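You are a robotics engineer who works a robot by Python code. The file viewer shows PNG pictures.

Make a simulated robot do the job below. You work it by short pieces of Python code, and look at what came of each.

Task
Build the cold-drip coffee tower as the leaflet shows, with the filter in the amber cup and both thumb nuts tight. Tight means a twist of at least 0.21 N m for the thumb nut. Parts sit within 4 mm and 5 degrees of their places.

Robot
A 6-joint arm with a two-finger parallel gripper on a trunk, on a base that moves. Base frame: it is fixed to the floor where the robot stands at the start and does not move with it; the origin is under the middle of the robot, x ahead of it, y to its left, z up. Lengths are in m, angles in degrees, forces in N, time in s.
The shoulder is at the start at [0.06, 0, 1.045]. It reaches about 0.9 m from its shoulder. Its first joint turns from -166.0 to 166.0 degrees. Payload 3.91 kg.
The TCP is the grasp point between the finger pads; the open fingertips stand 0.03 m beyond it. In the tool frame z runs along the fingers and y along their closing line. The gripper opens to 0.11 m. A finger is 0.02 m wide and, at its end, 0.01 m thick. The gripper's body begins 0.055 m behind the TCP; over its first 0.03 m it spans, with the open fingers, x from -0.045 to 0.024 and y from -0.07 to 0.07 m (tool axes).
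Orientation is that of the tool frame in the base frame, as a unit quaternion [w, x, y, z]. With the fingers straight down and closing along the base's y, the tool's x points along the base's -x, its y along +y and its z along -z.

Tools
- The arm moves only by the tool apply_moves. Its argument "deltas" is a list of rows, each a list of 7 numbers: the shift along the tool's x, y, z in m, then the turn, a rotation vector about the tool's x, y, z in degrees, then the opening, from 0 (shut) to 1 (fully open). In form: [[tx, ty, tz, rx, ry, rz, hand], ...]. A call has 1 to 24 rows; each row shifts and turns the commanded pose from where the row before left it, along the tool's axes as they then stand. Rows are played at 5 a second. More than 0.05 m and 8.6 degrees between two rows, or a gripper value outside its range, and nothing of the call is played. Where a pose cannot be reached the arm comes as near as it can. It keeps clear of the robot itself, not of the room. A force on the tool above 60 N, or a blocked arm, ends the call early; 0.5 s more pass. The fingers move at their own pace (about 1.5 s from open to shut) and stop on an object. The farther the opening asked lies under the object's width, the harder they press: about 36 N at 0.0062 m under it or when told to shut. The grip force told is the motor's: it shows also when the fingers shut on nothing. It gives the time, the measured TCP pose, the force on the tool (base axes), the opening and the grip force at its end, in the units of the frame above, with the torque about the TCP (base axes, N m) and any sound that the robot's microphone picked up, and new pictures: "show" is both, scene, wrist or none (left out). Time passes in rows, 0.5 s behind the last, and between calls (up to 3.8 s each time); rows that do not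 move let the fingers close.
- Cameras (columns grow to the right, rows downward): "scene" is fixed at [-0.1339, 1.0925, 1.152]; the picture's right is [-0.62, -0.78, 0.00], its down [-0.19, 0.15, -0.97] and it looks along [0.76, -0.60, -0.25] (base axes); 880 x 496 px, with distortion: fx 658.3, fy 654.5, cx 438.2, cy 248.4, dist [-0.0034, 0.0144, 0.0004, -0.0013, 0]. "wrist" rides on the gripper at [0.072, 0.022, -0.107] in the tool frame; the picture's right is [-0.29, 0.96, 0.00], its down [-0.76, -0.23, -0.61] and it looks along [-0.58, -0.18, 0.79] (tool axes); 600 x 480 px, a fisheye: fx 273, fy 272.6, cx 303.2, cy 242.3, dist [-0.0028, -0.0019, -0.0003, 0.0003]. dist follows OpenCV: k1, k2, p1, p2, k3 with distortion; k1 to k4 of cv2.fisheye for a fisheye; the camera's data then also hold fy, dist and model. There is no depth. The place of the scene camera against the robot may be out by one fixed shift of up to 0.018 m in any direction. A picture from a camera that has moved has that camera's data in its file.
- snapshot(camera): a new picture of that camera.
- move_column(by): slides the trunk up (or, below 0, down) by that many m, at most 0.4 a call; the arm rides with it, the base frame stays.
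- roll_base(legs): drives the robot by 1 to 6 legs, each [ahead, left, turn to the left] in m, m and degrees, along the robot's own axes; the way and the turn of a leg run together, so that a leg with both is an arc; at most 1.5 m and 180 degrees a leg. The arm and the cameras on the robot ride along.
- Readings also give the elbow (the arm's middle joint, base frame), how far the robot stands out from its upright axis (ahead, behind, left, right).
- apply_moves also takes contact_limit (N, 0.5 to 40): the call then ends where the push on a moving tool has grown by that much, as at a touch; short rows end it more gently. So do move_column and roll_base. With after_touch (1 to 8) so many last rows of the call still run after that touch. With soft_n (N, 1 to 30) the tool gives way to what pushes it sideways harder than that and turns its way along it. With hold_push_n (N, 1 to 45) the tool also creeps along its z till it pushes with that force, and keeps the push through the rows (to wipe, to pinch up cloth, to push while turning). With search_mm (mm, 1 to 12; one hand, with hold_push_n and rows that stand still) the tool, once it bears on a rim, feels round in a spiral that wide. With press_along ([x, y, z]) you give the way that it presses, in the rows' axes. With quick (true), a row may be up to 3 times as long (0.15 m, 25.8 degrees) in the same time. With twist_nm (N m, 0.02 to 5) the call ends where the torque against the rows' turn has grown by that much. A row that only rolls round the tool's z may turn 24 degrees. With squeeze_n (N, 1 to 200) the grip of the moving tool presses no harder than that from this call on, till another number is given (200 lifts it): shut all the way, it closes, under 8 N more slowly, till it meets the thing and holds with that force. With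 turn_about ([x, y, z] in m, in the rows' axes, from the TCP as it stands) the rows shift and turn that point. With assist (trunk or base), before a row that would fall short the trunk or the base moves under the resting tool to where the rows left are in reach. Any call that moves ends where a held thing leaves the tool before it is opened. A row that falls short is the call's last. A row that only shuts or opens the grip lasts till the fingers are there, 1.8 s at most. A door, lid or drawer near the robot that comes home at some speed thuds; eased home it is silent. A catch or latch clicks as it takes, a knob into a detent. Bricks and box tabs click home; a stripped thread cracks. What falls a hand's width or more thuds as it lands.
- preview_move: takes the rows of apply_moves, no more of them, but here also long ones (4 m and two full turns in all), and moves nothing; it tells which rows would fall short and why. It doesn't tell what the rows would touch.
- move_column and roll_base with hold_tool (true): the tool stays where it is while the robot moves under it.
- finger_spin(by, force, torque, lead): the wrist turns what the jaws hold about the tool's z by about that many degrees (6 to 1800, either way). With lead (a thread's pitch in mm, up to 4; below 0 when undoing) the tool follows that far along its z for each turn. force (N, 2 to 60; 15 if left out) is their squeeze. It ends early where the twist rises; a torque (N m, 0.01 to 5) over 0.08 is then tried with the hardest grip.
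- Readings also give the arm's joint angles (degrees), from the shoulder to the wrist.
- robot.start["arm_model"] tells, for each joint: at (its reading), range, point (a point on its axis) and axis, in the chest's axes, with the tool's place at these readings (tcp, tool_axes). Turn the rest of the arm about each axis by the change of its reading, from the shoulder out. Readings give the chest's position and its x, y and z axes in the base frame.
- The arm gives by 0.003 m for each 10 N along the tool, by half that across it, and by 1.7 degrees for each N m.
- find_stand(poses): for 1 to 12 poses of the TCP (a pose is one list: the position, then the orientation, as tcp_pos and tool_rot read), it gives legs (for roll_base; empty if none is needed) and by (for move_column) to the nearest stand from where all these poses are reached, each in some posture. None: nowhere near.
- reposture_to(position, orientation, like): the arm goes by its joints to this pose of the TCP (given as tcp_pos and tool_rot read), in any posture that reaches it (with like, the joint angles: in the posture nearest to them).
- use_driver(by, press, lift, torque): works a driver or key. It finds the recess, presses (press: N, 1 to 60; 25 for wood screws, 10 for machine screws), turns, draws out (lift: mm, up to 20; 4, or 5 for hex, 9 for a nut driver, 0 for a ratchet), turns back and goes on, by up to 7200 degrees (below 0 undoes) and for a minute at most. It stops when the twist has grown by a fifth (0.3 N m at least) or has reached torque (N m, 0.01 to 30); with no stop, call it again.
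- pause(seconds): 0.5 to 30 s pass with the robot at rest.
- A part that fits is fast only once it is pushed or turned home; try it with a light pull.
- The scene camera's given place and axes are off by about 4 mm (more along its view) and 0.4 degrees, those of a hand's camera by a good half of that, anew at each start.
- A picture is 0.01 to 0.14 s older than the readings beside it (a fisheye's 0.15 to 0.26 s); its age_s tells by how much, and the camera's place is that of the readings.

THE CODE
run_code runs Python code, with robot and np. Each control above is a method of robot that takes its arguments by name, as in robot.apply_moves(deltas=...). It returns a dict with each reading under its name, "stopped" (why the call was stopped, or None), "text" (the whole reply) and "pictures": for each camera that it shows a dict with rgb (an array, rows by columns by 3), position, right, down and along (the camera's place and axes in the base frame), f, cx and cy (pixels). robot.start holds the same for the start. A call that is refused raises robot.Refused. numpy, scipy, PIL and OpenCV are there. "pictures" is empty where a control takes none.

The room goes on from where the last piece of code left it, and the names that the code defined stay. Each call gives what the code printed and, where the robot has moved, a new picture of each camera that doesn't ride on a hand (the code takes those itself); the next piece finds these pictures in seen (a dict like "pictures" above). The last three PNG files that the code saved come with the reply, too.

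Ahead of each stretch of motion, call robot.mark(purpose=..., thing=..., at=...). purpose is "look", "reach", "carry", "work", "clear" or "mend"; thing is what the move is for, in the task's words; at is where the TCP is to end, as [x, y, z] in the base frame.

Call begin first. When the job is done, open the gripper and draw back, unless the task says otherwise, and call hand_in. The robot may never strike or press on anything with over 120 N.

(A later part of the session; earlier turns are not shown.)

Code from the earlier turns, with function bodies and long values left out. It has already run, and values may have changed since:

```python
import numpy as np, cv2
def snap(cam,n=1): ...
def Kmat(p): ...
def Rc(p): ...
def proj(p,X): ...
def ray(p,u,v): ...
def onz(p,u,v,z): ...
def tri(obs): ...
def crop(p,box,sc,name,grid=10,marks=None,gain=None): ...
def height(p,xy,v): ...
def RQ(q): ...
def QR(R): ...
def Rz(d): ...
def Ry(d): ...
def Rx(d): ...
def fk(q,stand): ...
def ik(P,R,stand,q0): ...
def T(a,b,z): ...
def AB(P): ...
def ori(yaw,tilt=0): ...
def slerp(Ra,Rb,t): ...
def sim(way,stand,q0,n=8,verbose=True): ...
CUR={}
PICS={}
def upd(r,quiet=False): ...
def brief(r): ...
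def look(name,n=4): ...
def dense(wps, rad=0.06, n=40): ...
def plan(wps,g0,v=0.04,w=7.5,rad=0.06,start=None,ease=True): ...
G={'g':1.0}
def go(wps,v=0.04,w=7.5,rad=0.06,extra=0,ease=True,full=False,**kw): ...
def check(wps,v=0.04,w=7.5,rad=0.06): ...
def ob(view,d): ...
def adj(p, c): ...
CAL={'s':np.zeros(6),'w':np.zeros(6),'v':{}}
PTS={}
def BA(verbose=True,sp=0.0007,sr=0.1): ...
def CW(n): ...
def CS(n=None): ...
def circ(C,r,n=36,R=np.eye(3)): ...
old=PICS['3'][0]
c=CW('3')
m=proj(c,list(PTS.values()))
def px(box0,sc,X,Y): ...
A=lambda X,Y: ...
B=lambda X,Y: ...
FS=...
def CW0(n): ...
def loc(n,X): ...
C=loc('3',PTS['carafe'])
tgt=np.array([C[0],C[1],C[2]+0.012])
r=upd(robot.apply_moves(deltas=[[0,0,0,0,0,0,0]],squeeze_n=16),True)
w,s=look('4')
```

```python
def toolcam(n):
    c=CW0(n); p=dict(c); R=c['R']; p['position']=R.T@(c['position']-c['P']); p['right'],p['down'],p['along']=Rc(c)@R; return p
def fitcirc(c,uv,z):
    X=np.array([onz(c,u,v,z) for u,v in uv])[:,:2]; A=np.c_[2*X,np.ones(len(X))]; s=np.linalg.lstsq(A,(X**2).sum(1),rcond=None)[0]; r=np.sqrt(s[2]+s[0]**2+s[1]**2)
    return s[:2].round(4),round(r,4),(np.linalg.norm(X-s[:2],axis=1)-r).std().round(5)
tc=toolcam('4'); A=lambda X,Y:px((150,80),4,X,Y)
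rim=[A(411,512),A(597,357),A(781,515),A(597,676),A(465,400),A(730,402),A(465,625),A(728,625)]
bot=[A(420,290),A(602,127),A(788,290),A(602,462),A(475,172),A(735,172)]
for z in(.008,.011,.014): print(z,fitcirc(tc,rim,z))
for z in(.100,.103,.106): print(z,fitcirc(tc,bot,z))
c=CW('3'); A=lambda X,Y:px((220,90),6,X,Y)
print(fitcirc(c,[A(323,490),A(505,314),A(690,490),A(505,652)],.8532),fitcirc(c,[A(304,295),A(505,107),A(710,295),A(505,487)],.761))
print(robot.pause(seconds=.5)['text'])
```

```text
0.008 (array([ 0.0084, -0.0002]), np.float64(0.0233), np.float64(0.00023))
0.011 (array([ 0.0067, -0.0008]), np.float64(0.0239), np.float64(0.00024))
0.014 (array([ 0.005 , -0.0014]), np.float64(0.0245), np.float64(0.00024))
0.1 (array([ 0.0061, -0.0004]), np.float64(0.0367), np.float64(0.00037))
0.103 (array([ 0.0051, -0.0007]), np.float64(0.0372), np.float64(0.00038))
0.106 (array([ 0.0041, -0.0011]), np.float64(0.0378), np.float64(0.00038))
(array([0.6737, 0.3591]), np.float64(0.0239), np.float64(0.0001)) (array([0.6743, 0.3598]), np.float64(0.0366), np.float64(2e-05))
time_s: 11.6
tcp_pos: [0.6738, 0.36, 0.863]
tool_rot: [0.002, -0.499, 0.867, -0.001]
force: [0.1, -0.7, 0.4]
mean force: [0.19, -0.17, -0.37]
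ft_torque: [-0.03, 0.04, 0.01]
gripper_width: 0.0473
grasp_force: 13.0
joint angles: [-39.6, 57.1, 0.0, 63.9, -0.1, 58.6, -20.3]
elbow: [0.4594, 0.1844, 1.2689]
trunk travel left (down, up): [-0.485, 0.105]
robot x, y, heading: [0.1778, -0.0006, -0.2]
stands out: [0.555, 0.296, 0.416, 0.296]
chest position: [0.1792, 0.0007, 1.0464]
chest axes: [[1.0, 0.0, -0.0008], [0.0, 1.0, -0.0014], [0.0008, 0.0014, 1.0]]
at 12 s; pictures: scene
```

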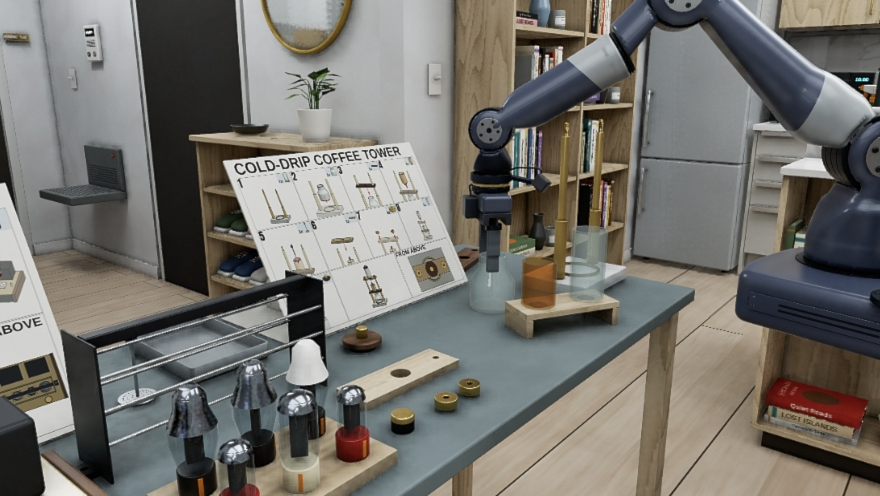

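```python
off=np.array([.0065,-.0006,0]); Rt=ori(70)
TC=(PTS['tL']+PTS['tR'])/2; TC[2]=0; ta,tb,_=AB(TC); print(TC,ta,tb,AB(CUR['P']))
P=CUR['P'].copy()
wps=[(P+[0,0,.10],ori(60),0,.04),(T(ta+.097,tb+.13,1.055),ori(64),0),(T(ta+.097,tb,1.055),Rt,0,.05),(TC+[0,0,1.055]-Rt@off,Rt,0)]
poses,qs=check(wps,v=.035)
print(min(np.linalg.norm((p+R@off-PTS['tL'])[:2]) for p,R,g in poses))
robot.mark(purpose='carry',thing='carafe',at=[0.669,0.134,0.893])
go(wps,v=.035)
w,s=look('5'); crop(w,(100,20,500,330),3,'a.png',20); crop(s,(500,0,680,310),4,'b.png',10)
```

```text
[0.66875369 0.13388744 0.        ] 0.1927341049459438 0.12600362572273724 [0.24547077 0.34604096 0.863     ]
rows 15 err 0.0 qmin [-40.  27.  53.  -0.  59. -53.] qmax [-17.  58.  79.  -0.  83. -20.] step [3. 5. 8. 0. 4. 5.]
every row is in reach
0.06760087955456107
t 15.0 stop: None P [0.6707, 0.1382, 1.0548] q [0.0, -0.573, 0.819, 0.0] F [-0.8, 0.0, -1.6] T [-0.01, -0.02, -0.01] w 0.0473 g 13.2 j [-17.7, 27.0, 0.0, 79.3, 0.0, 73.6, -52.1]
["joints allow a turn about the tool's z of: [220.0, -120.0]"]
at 15 s; pictures: scene, a.png, b.png
```

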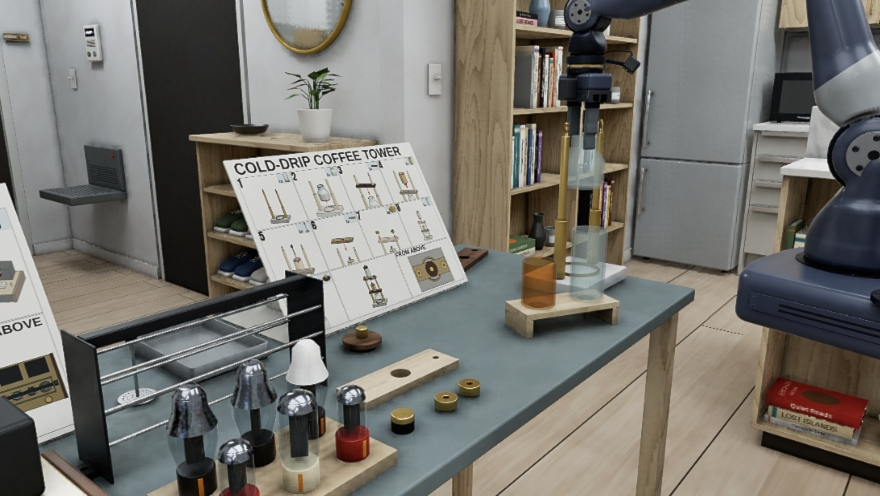

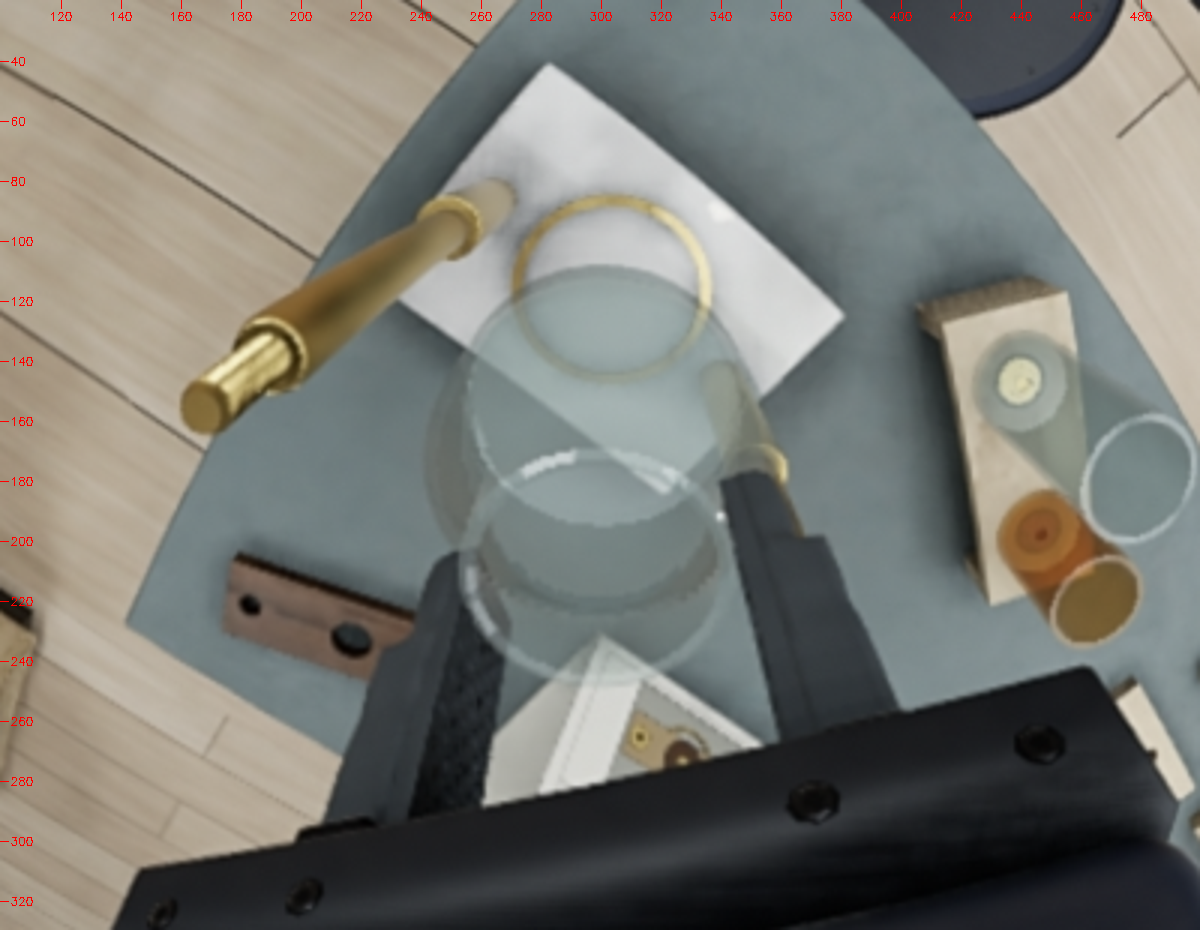

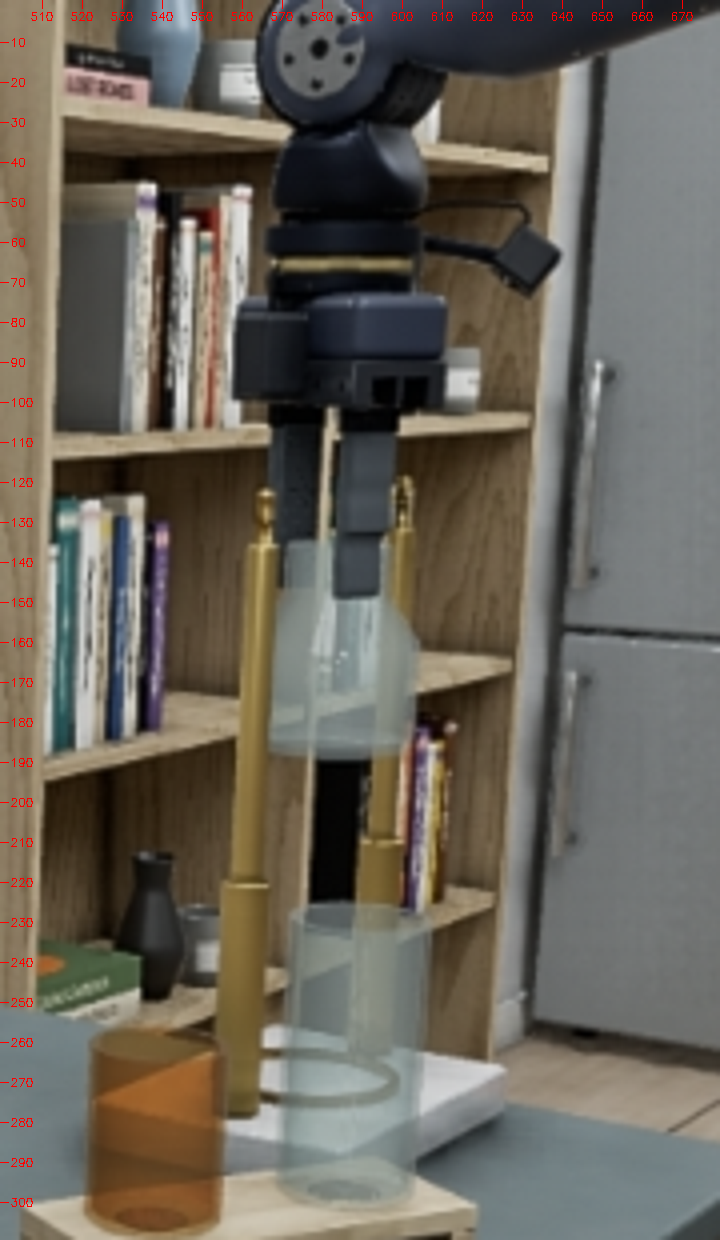

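```python
A=lambda X,Y:px((100,20),3,X,Y)
ob('5',{'tR':A(204,410),'sR':A(271,356),'cR':A(448,229),'bNR':A(549,61),'bNL':A(846,317),'bFL':A(668,496),'ring':A(612,289),'dR':A(250,605),'dC':A(351,639),'stNR':A(1067,292),'stFR':A(942,324),'stFL':A(990,606),'glass':A(1139,478),'amber':A(1095,601)})
BA(sp=.001,sr=.15)
tc=toolcam('5')
rim=[A(459,565),A(596,448),A(734,567),A(596,686)]; bot=[A(464,395),A(603,264),A(742,395),A(603,527)]
print(fitcirc(tc,rim,.011),fitcirc(tc,bot,.100))
def intool(n,X): p=PICS[n][0]; return p['R'].T@(loc(n,X)-p['P'])
for k in('tL','tR','ring','cL','cR'): print(k,intool('5',PTS[k]).round(4))
c=CW('5'); print(fitcirc(c,[A(512,290),A(612,193),A(713,290),A(612,384)],.789),fitcirc(c,[A(523,290),A(612,206),A(701,290),A(612,375)],.789))
p=PICS['5'][0]
pts=[[x,y,z] for x in(-.045,) for y in(-.02,.02) for z in(-.065,-.1)]+[[x,y,z] for x in(-.024,.024) for y in(-.054,.054) for z in(-.065,)]
ax=Rz(CUR['stand'][2]-CUR['q'][0])[:,1]; wc=p['P']+p['R']@[0,0,-.205]
m=proj(CS(),np.r_[p['P']+np.array(pts)@p['R'].T,[wc+ax*d for d in(-.04,0,.04)]]); print(m.round(1))
crop(PICS['5'][1],(540,0,650,130),9,'b.png',10,marks=m,gain=(0,140))
```

```text
S rms 0.22 []
0 rms 0.23 []
1 rms 0.27 [('bNR', [1.2, 0.2])]
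2 rms 0.17 []
3 rms 0.14 []
5 rms 0.23 [('bFL', [-0.9, 0.3])]
FS [[-0.6, -0.2], [-1.0, -0.5], [-0.1, -0.5], [-0.6, 0.0], [-0.4, -0.2], [0.4, -0.0], [1.3, 0.0], [0.5, -0.3], [0.3, 0.5], [-0.2, -0.1], [-0.5, -0.1], [-1.1, -0.9]]
FW [[-1.2, -1.7], [-0.3, 0.4], [-0.0, -0.8], [0.7, 0.5]] dz 0.000661268789665663
scene [-9.59  7.34  7.75 -0.05 -0.01 -0.17] wrist [ 0.08 -1.97 -3.18 -0.05 -0.14  0.2 ] {'0': [0.38, -0.52, -0.42, -0.02, 0.06, 0.03], '1': [1.35, 1.03, 1.48, -0.03, -0.03, 0.08], '2': [0.7, 0.78, 0.03, -0.09, 0.15, 0.03], '3': [0.12, 0.36, -1.41, 0.09, -0.05, -0.03], '5': [-1.15, 0.15, -0.73, -0.09, -0.11, 0.01]}
{'tc': [0.5118, -0.0265, 0.7567], 'bNR': [0.6251, 0.0329, 0.7859], 'bNL': [0.5865, 0.2071, 0.7873], 'cL': [0.6535, 0.2009, 0.896], 'cR': [0.6834, 0.0684, 0.8967], 'sL': [0.6536, 0.2001, 1.049], 'tL': [0.6538, 0.2002, 1.0719], 'tR': [0.683, 0.0683, 1.0719], 'sR': [0.6829, 0.0684, 1.0482], 'glass': [0.5261, 0.2778, 0.9142], 'amber': [0.5511, 0.3647, 0.8704], 'carafe': [0.6728, 0.3587, 0.8532], 'lid': [0.6558, 0.6242, 0.7896], 'lR': [0.5384, 0.5788, 0.7715], 'lC': [0.527, 0.6455, 0.7713], 'l1': [0.5684, 0.5662, 0.7713], 'l2': [0.5137, 0.5573, 0.7711], 'l3': [0.4849, 0.7247, 0.7718], 'l4': [0.5392, 0.7344, 0.7714], 'n1': [0.4446, 0.5982, 0.7746], 'n2': [0.434, 0.6448, 0.7745], 'stNR': [0.4823, 0.25, 0.7991], 'stNL': [0.5277, 0.4129, 0.7992], 'stFL': [0.5947, 0.3944, 0.7997], 'dC': [0.9204, 0.203, 0.7707], 'dR': [0.9535, 0.1441, 0.7712], 'bFR': [0.7513, 0.0613, 0.7866], 'stFR': [0.5498, 0.2308, 0.801], 'bFL': [0.7114, 0.2355, 0.7887], 'ring': [0.6688, 0.1346, 0.7868], 'dL': [0.8864, 0.263, 0.7721], 'lL': [0.5151, 0.7145, 0.7696]}
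(array([ 0.0056, -0.0002]), np.float64(0.0237), np.float64(0.00011)) (array([0.0062, 0.0004]), np.float64(0.0374), np.float64(0.00035))
tL [-0.053   0.0385 -0.0163]
tR [ 0.0609 -0.0343 -0.0164]
ring [0.0038 0.0023 0.2688]
cL [-0.0533  0.0393  0.1596]
cR [ 0.0608 -0.0343  0.1589]
(array([0.6686, 0.1349]), np.float64(0.0456), np.float64(0.00016)) (array([0.6692, 0.1354]), np.float64(0.0404), np.float64(0.00013))
[[555.5  93.6]
 [556.4  73.7]
 [566.4  94.1]
 [567.4  73.5]
 [556.9  93.2]
 [587.   94.4]
 [579.7  93.1]
 [611.3  94.4]
 [596.1  13.9]
 [587.7  12. ]
 [578.8  10. ]]
at 15 s; pictures: b.png
```

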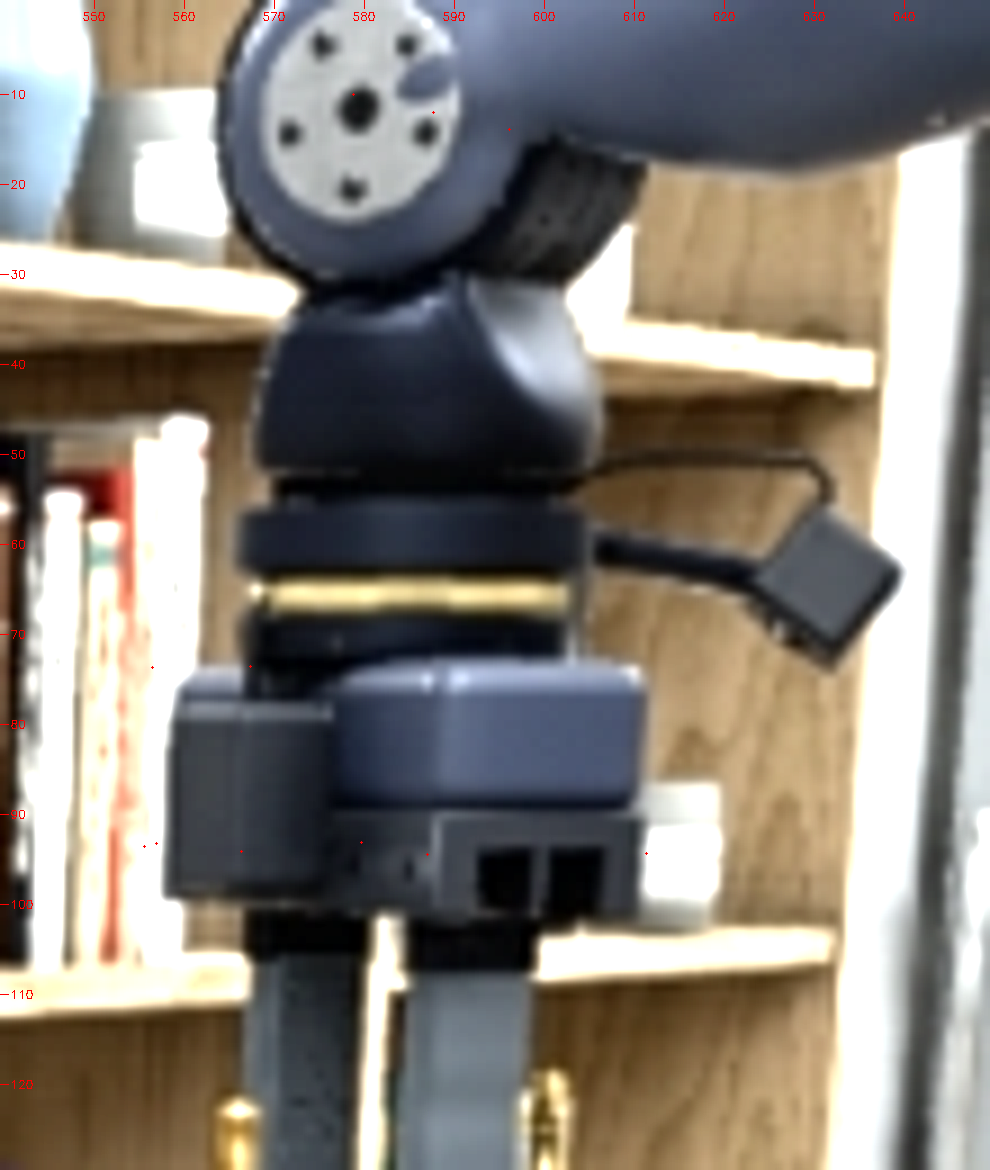

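```python
P=CUR['P'].copy(); R=CUR['R']; d=R@np.array([-.0024,.0019,0])
go([(P+d+[0,0,-.05],Rt,0),(P+d+[0,0,-.148],Rt,0)],v=.025)
w,s=look('6'); crop(w,(190,50,420,280),5,'a.png',10); crop(s,(520,60,660,310),5,'b.png',10)
```

```text
t 17.0 stop: None P [0.6682, 0.1432, 0.9072] q [-0.001, -0.573, 0.819, 0.0] F [-1.4, 0.6, -1.5] T [0.0, 0.01, -0.02] w 0.0473 g 13.0 j [-18.4, 39.4, 0.0, 89.1, 0.0, 51.5, -51.5]
["joints allow a turn about the tool's z of: [220.0, -120.0]"]
at 17 s; pictures: scene, a.png, b.png
```

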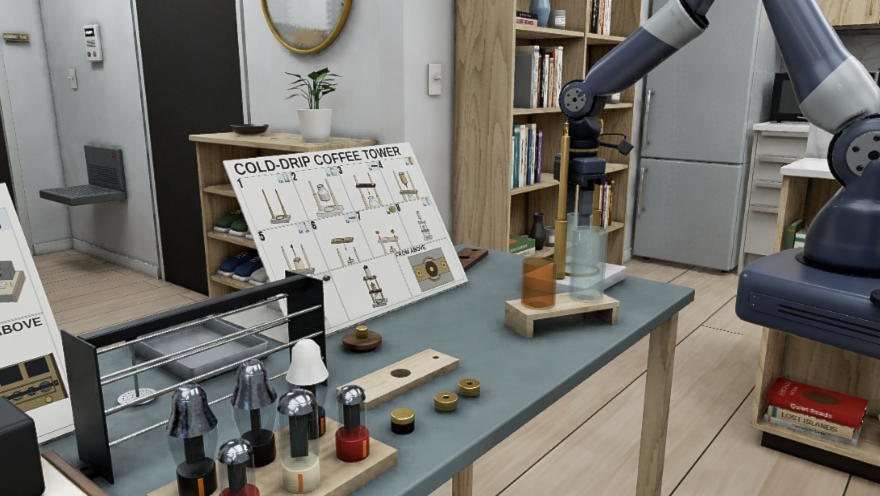

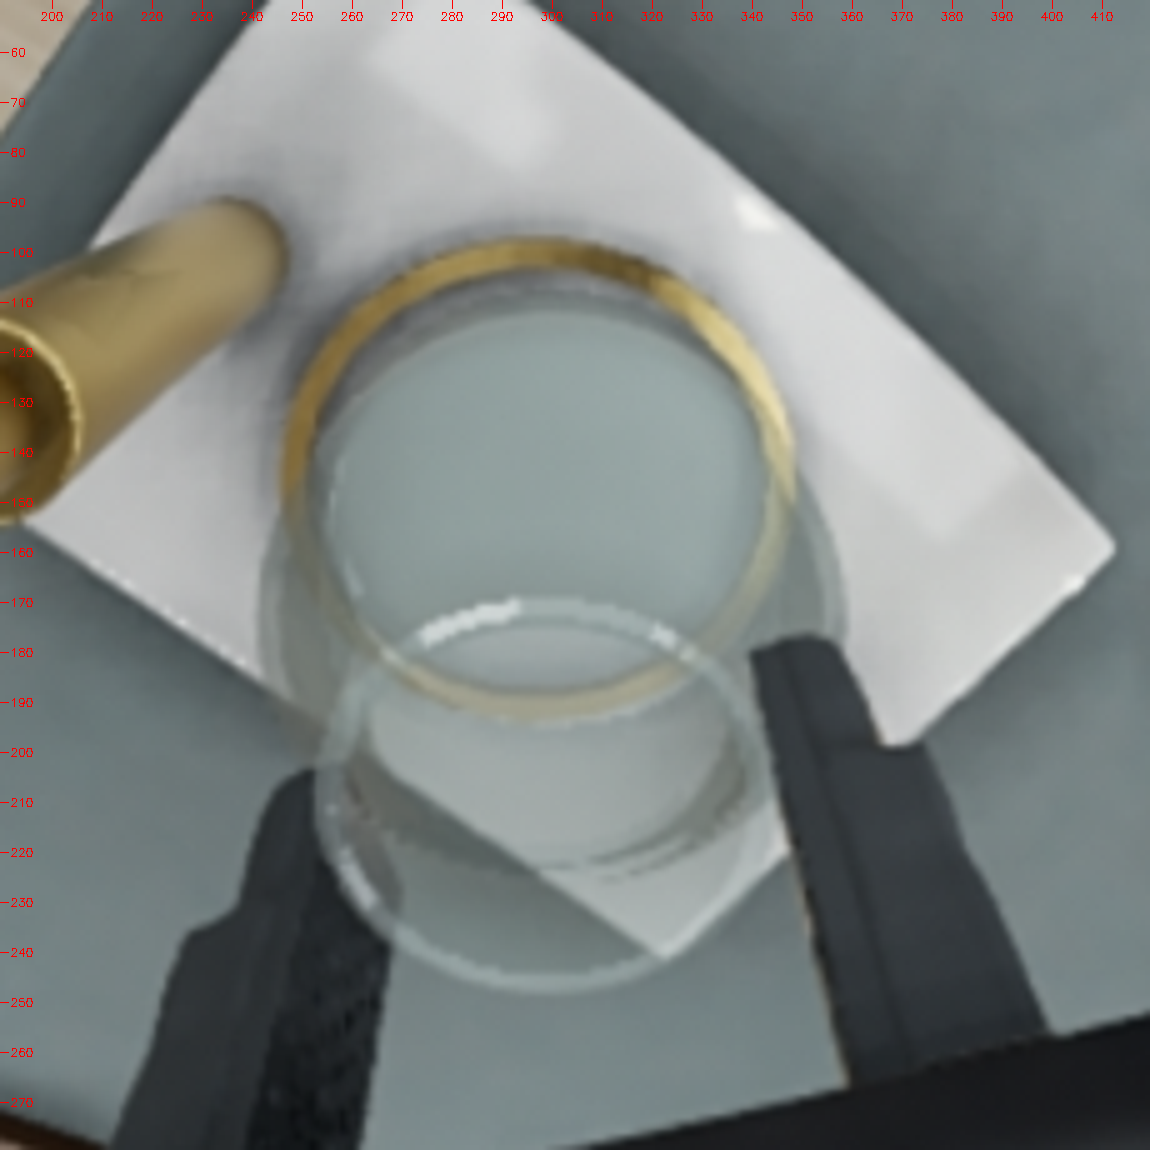

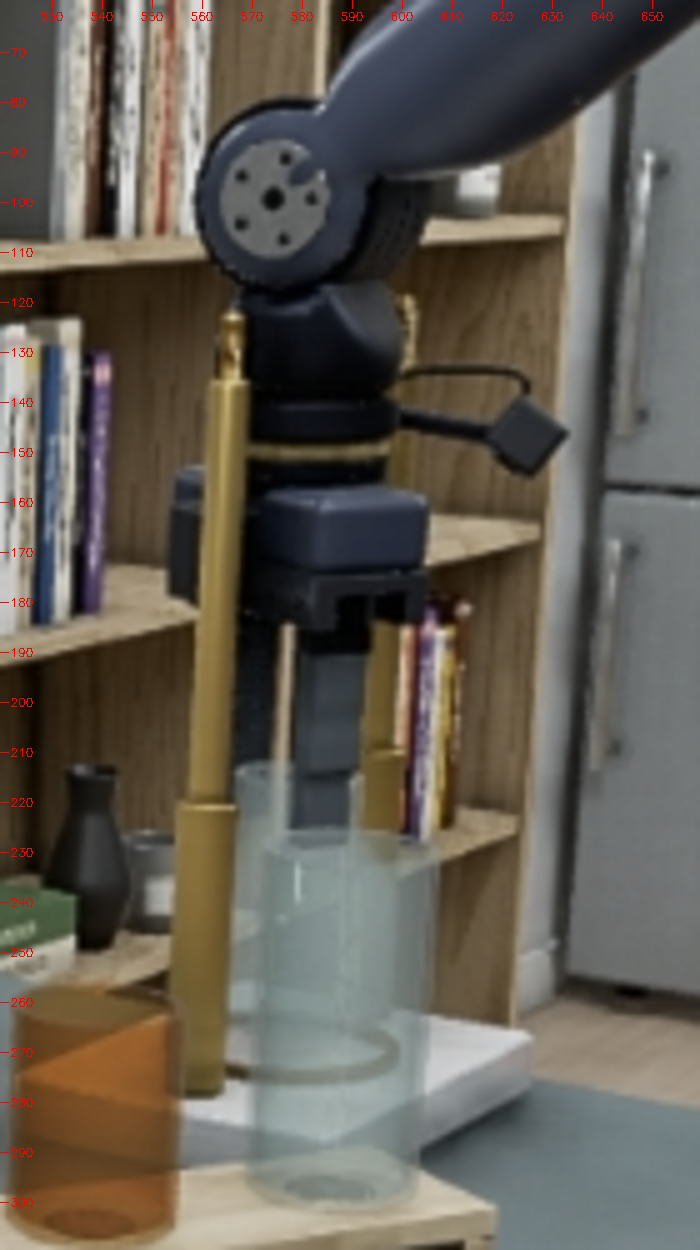

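```python
A=lambda X,Y:px((190,50),5,X,Y); tc=toolcam('6')
ringo=[A(281,480),A(540,235),A(797,480),A(540,728),A(355,305),A(725,307)]
bot=[A(325,510),A(555,308),A(788,510),A(553,728)]
for z in(.116,.119,.122): print(z,fitcirc(tc,ringo,z))
print(fitcirc(tc,bot,.100), fitcirc(tc,[A(315,790),A(546,596),A(546,995),A(380,650),A(712,655),A(712,928)],.011))
ob('6',{'bNL':A(1118,548),'bFL':A(667,962),'ring':tuple(proj(tc,[*fitcirc(tc,ringo,.119)[0],.119])[0])})
BA(False,sp=.001,sr=.15); print(CAL['v']['6']*1000,intool('6',PTS['ring']),intool('6',(PTS['cL']+PTS['cR'])/2))
```

```text
0.116 (array([ 0.0073, -0.004 ]), np.float64(0.0449), np.float64(0.00051))
0.119 (array([ 0.0064, -0.0044]), np.float64(0.0455), np.float64(0.00051))
0.122 (array([ 0.0055, -0.0047]), np.float64(0.0461), np.float64(0.00052))
(array([ 0.0057, -0.0012]), np.float64(0.0368), np.float64(0.00042)) (array([ 0.0065, -0.0016]), np.float64(0.0239), np.float64(0.00027))
[ 0.23166007  0.696158   -3.74117302 -1.81802477  0.58884255  1.95586735] [ 0.00658227 -0.00459308  0.12087817] [ 0.00656213 -0.00423163  0.01469165]
at 17 s; pictures: none, as the robot has not moved
```

```python
def rows(ds,**kw):
    r=upd(robot.apply_moves(deltas=[[float(x) for x in d] for d in ds],**kw),True); brief(r)
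    ex=[l for l in r['text'].split('\n') if not any(l.startswith(k) for k in ('time_s','tcp_pos','tool_rot','force:','ft_torque','gripper_w','grasp_f','joint a','elbow','trunk t','robot x','stands','chest'))]
    if ex: print(ex)
    G['g']=float(ds[-1][6]); return r
r=rows([[.0004,-.0015,.003,0,0,0,0],[.0003,-.0013,.003,0,0,0,0]]+[[0,0,.003,0,0,0,0]]*2+[[0,0,.0015,0,0,0,0]]*8,contact_limit=3)
w,s=look('7'); crop(w,(190,50,420,280),5,'a.png',10)
```

```text
t 19.4 stop: stopped in row 10: the force on the tool changed by as much as was asked; the commanded pose now lies on the row's line, as far along as the tool got P [0.671, 0.1427, 0.8912] q [0.0, -0.573, 0.819, 0.0] F [-1.0, -0.1, -1.3] T [-0.01, 0.03, -0.01] w 0.0473 g 13.2 j [-18.1, 41.5, 0.0, 89.0, 0.1, 49.5, -51.8]
["joints allow a turn about the tool's z of: [220.0, -120.0]", "stopped in row 10: the force on the tool changed by as much as was asked; the commanded pose now lies on the row's line, as far along as the tool got"]
at 19 s; pictures: scene, a.png
```

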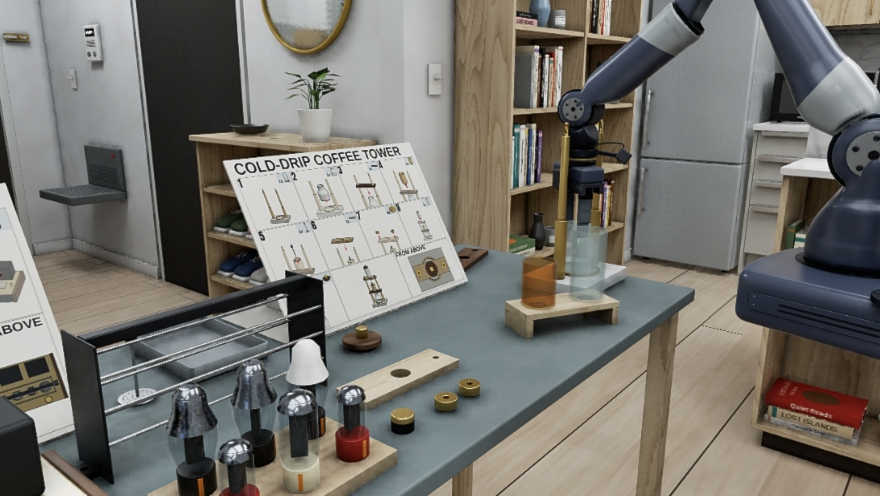

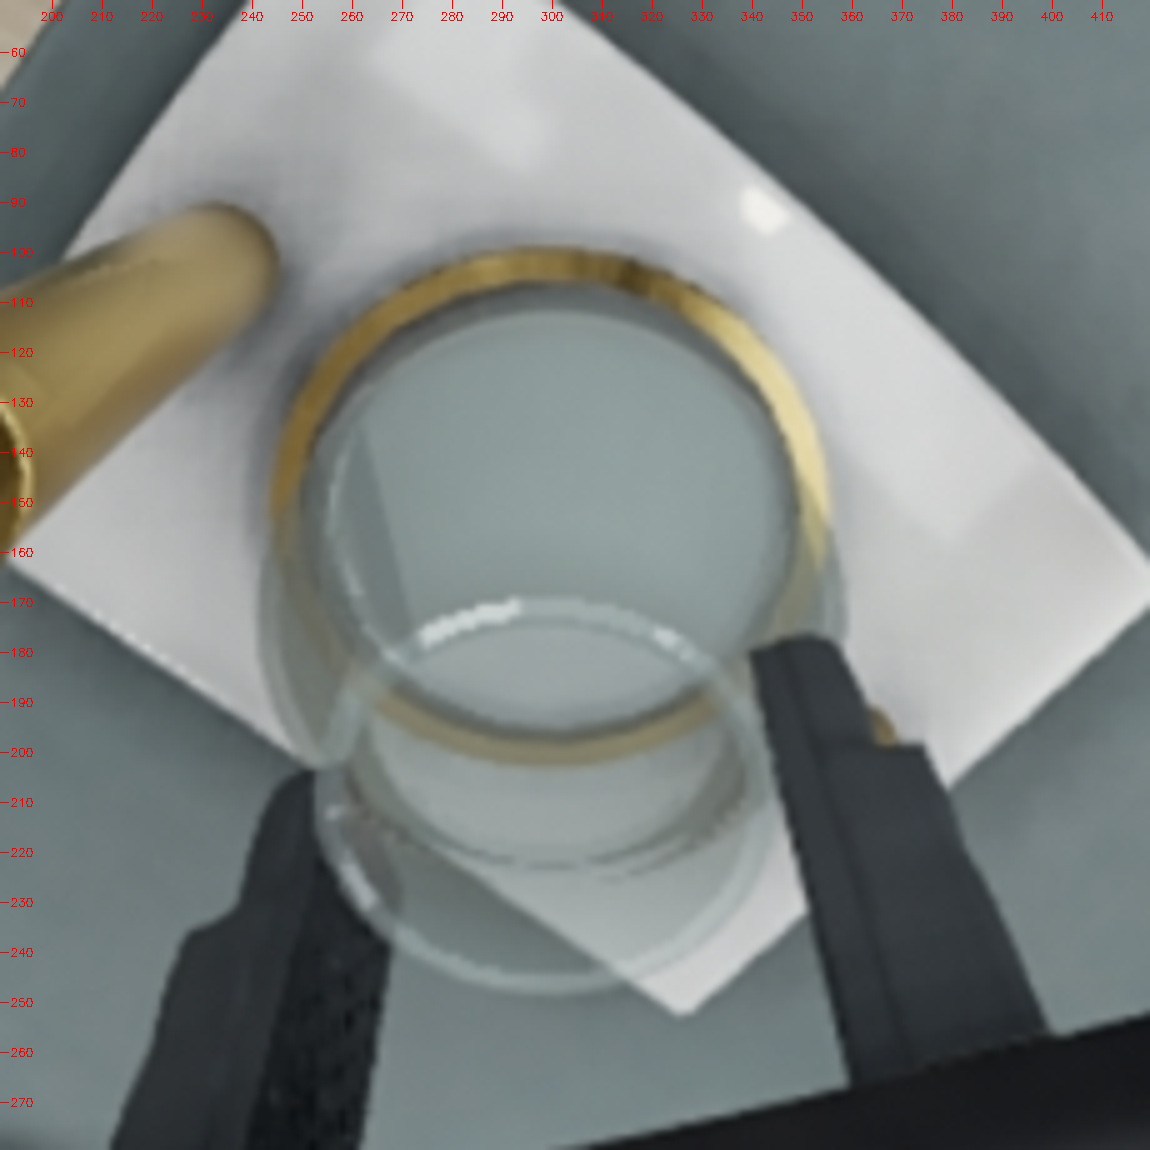

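```python
robot.mark(purpose='clear',thing='carafe',at=[0.671,0.141,1.15])
rows([[0,0,0,0,0,0,.6]])
P=CUR['P'].copy()
go([(np.array([P[0]-.001,P[1]-.002,1.0]),Rt,.6),(np.array([P[0]-.001,P[1]-.002,1.16]),Rt,.6)])
def legs_to(pts,start=None):
    x,y,h=start if start else CUR['r']['robot x, y, heading']; out=[]
    for X,Y,H in pts:
        d=Rz(-h)[:2,:2]@np.array([X-x,Y-y]); th=np.radians(H-h)
        V=np.eye(2) if abs(th)<1e-6 else np.array([[np.sin(th),-(1-np.cos(th))],[1-np.cos(th),np.sin(th)]])/th
        u=np.linalg.solve(V,d); out.append([float(u[0]),float(u[1]),float(H-h)]); x,y,h=X,Y,H
    return out
L=legs_to([(*T(-.315,-.15,0)[:2],10),(*T(-.15,-.29,0)[:2],24)]); print(L)
w,s=look('8'); crop(w,(150,30,450,260),4,'a.png',20)
```

```text
t 19.9 stop: None P [0.6712, 0.1426, 0.8916] q [-0.001, -0.573, 0.819, 0.0] F [-0.1, 0.0, -0.6] T [0.02, 0.03, -0.01] w 0.0661 g 0.0 j [-18.1, 41.5, 0.0, 89.0, 0.0, 49.6, -51.8]
['mean force: [0.13, 0.19, -0.41]', "joints allow a turn about the tool's z of: [220.0, -120.0]"]
t 22.7 stop: None P [0.6679, 0.1377, 1.1552] q [-0.001, -0.573, 0.819, 0.0] F [-0.1, -0.5, -0.4] T [0.02, -0.02, -0.02] w 0.0661 g 0.1 j [-17.6, 23.0, 0.0, 67.2, 0.0, 89.8, -52.3]
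["joints allow a turn about the tool's z of: [220.0, -120.0]"]
[[0.03214098172660875, -0.24654676102088435, 10.2], [0.15308697542358088, -0.15369791486432846, 14.0]]
at 23 s; pictures: scene, a.png
```

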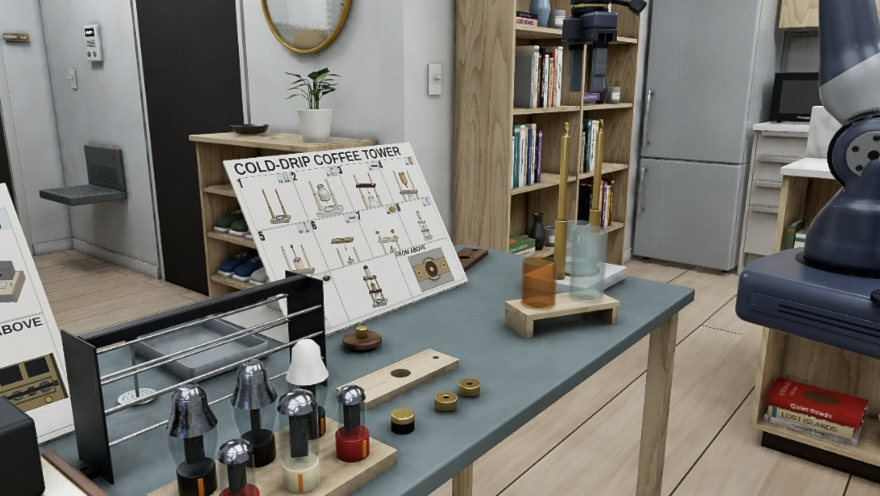

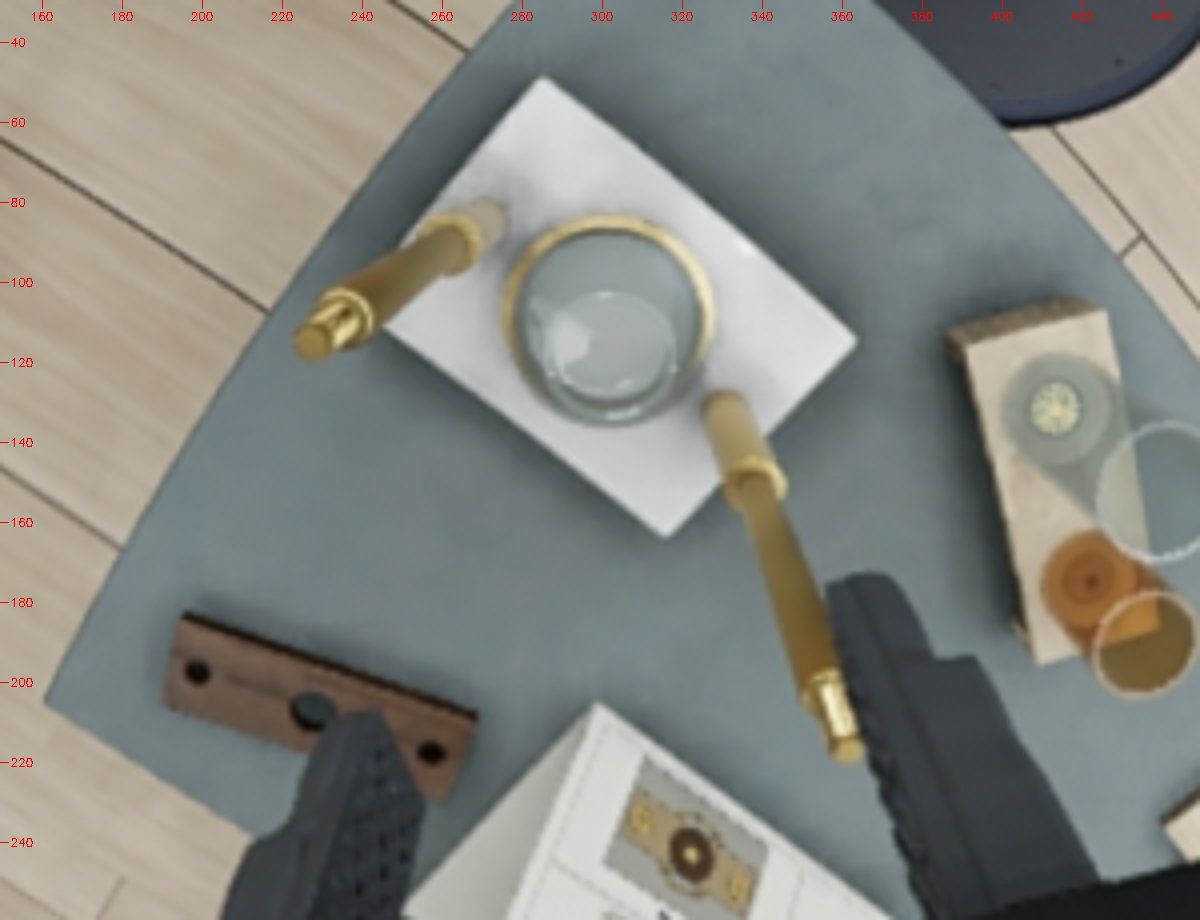

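```python
DC=PTS['dC'].copy(); U=PTS['dL']-PTS['dR']; U[2]=0; U/=np.linalg.norm(U); hd=np.degrees(np.arctan2(U[1],U[0])); print(hd)
Rg=ori(hd-180,45); print(Rg.round(3))
tip=DC-U*.055; tip[2]=.768; Pg=tip-Rg[:,2]*.03
robot.mark(purpose='reach',thing='dark shelf',at=Pg.round(3).tolist())
r=upd(robot.roll_base(legs=L))
w,s=look('9'); crop(w,(0,0,600,480),2,'a.png',50)
Ppre=Pg+[0,0,.07]-U*.02
wps=[(np.array([.93,.0,1.08]),slerp(CUR['R'],Rg,.62),.75),(Ppre,Rg,.78)]
poses,qs=check(wps,rad=.1); print(qs.round())
```

```text
119.42912683645088
[[-0.347  0.871 -0.347]
 [ 0.616  0.491  0.616]
 [ 0.707  0.    -0.707]]
time_s: 26.0
tcp_pos: [0.815, -0.0136, 1.1552]
tool_rot: [0.001, 0.731, -0.683, 0.001]
force: [-0.2, 0.4, 0.6]
ft_torque: [0.03, 0.03, -0.02]
gripper_width: 0.0661
grasp_force: 0.0
joint angles: [-17.5, 23.1, 0.0, 67.0, 0.0, 89.9, -52.3]
elbow: [0.5616, -0.2365, 1.392]
trunk travel left (down, up): [-0.485, 0.105]
robot x, y, heading: [0.425, -0.3406, 24.1]
stands out: [0.552, 0.296, 0.296, 0.296]
chest position: [0.4241, -0.3378, 1.0453]
chest axes: [[0.9127, 0.4086, -0.0007], [-0.4086, 0.9127, -0.0007], [0.0003, 0.0009, 1.0]]
rows 23 err 0.0 qmin [-18.  23.  39.  -0.  74. -52.] qmax [ -2.  75.  67.  47. 107.  72.] step [1. 3. 3. 3. 4. 6.]
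every row is in reach
[[-18.  23.  67.  -0.  90. -52.]
 [-17.  24.  66.   0.  91. -50.]
 [-16.  26.  64.   1.  92. -46.]
 [-15.  29.  62.   3.  95. -41.]
 [-14.  31.  59.   4.  97. -35.]
 [-13.  34.  56.   6.  99. -29.]
 [-11.  37.  54.   8. 102. -23.]
 [-10.  39.  51.  11. 103. -17.]
 [ -8.  42.  49.  13. 105. -11.]
 [ -7.  44.  46.  15. 106.  -5.]
 [ -6.  46.  44.  18. 107.   2.]
 [ -5.  48.  43.  21. 107.   8.]
 [ -4.  50.  41.  23. 107.  15.]
 [ -3.  52.  41.  26. 106.  21.]
 [ -2.  54.  40.  29. 105.  27.]
 [ -2.  56.  40.  31. 102.  34.]
 [ -2.  58.  40.  33.  99.  39.]
 [ -2.  61.  40.  36.  96.  45.]
 [ -2.  63.  40.  38.  91.  51.]
 [ -3.  66.  41.  41.  87.  56.]
 [ -3.  69.  40.  43.  83.  61.]
 [ -4.  72.  40.  45.  78.  67.]
 [ -4.  74.  39.  47.  75.  70.]
 [ -5.  75.  39.  47.  74.  72.]]
at 26 s; pictures: scene, a.png
```

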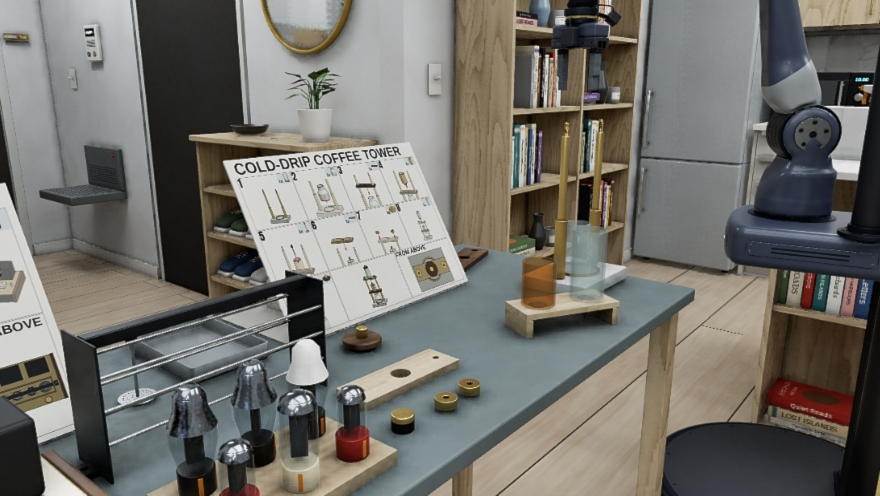

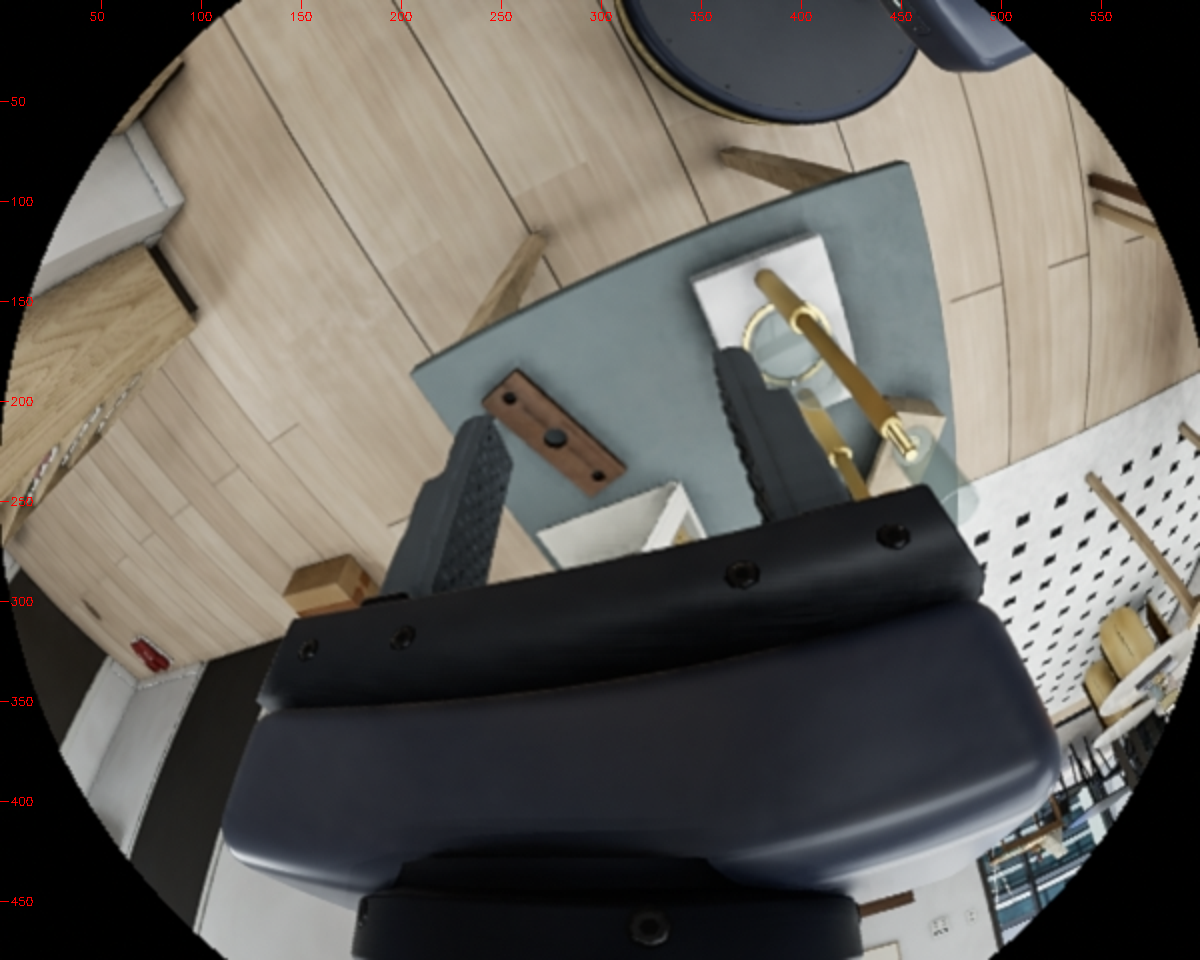

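```python
go(wps,rad=.1)
w,s=look('10'); m=proj(CW('10'),[PTS[k] for k in('dR','dC','dL')]); crop(w,(0,0,600,480),2,'a.png',50,marks=m); crop(w,(200,0,420,240),5,'b.png',10,marks=m)
```

```text
t 32.1 stop: None P [0.9678, 0.1186, 0.8603] q [-0.33, 0.466, 0.798, 0.193] F [0.5, -0.2, 1.2] T [-0.03, 0.0, 0.03] w 0.086 g 0.0 j [-4.6, 74.9, 0.0, 38.9, 47.5, 73.8, 72.1]
["joints allow a turn about the tool's z of: [100.0, -240.0]"]
at 32 s; pictures: scene, a.png, b.png
```

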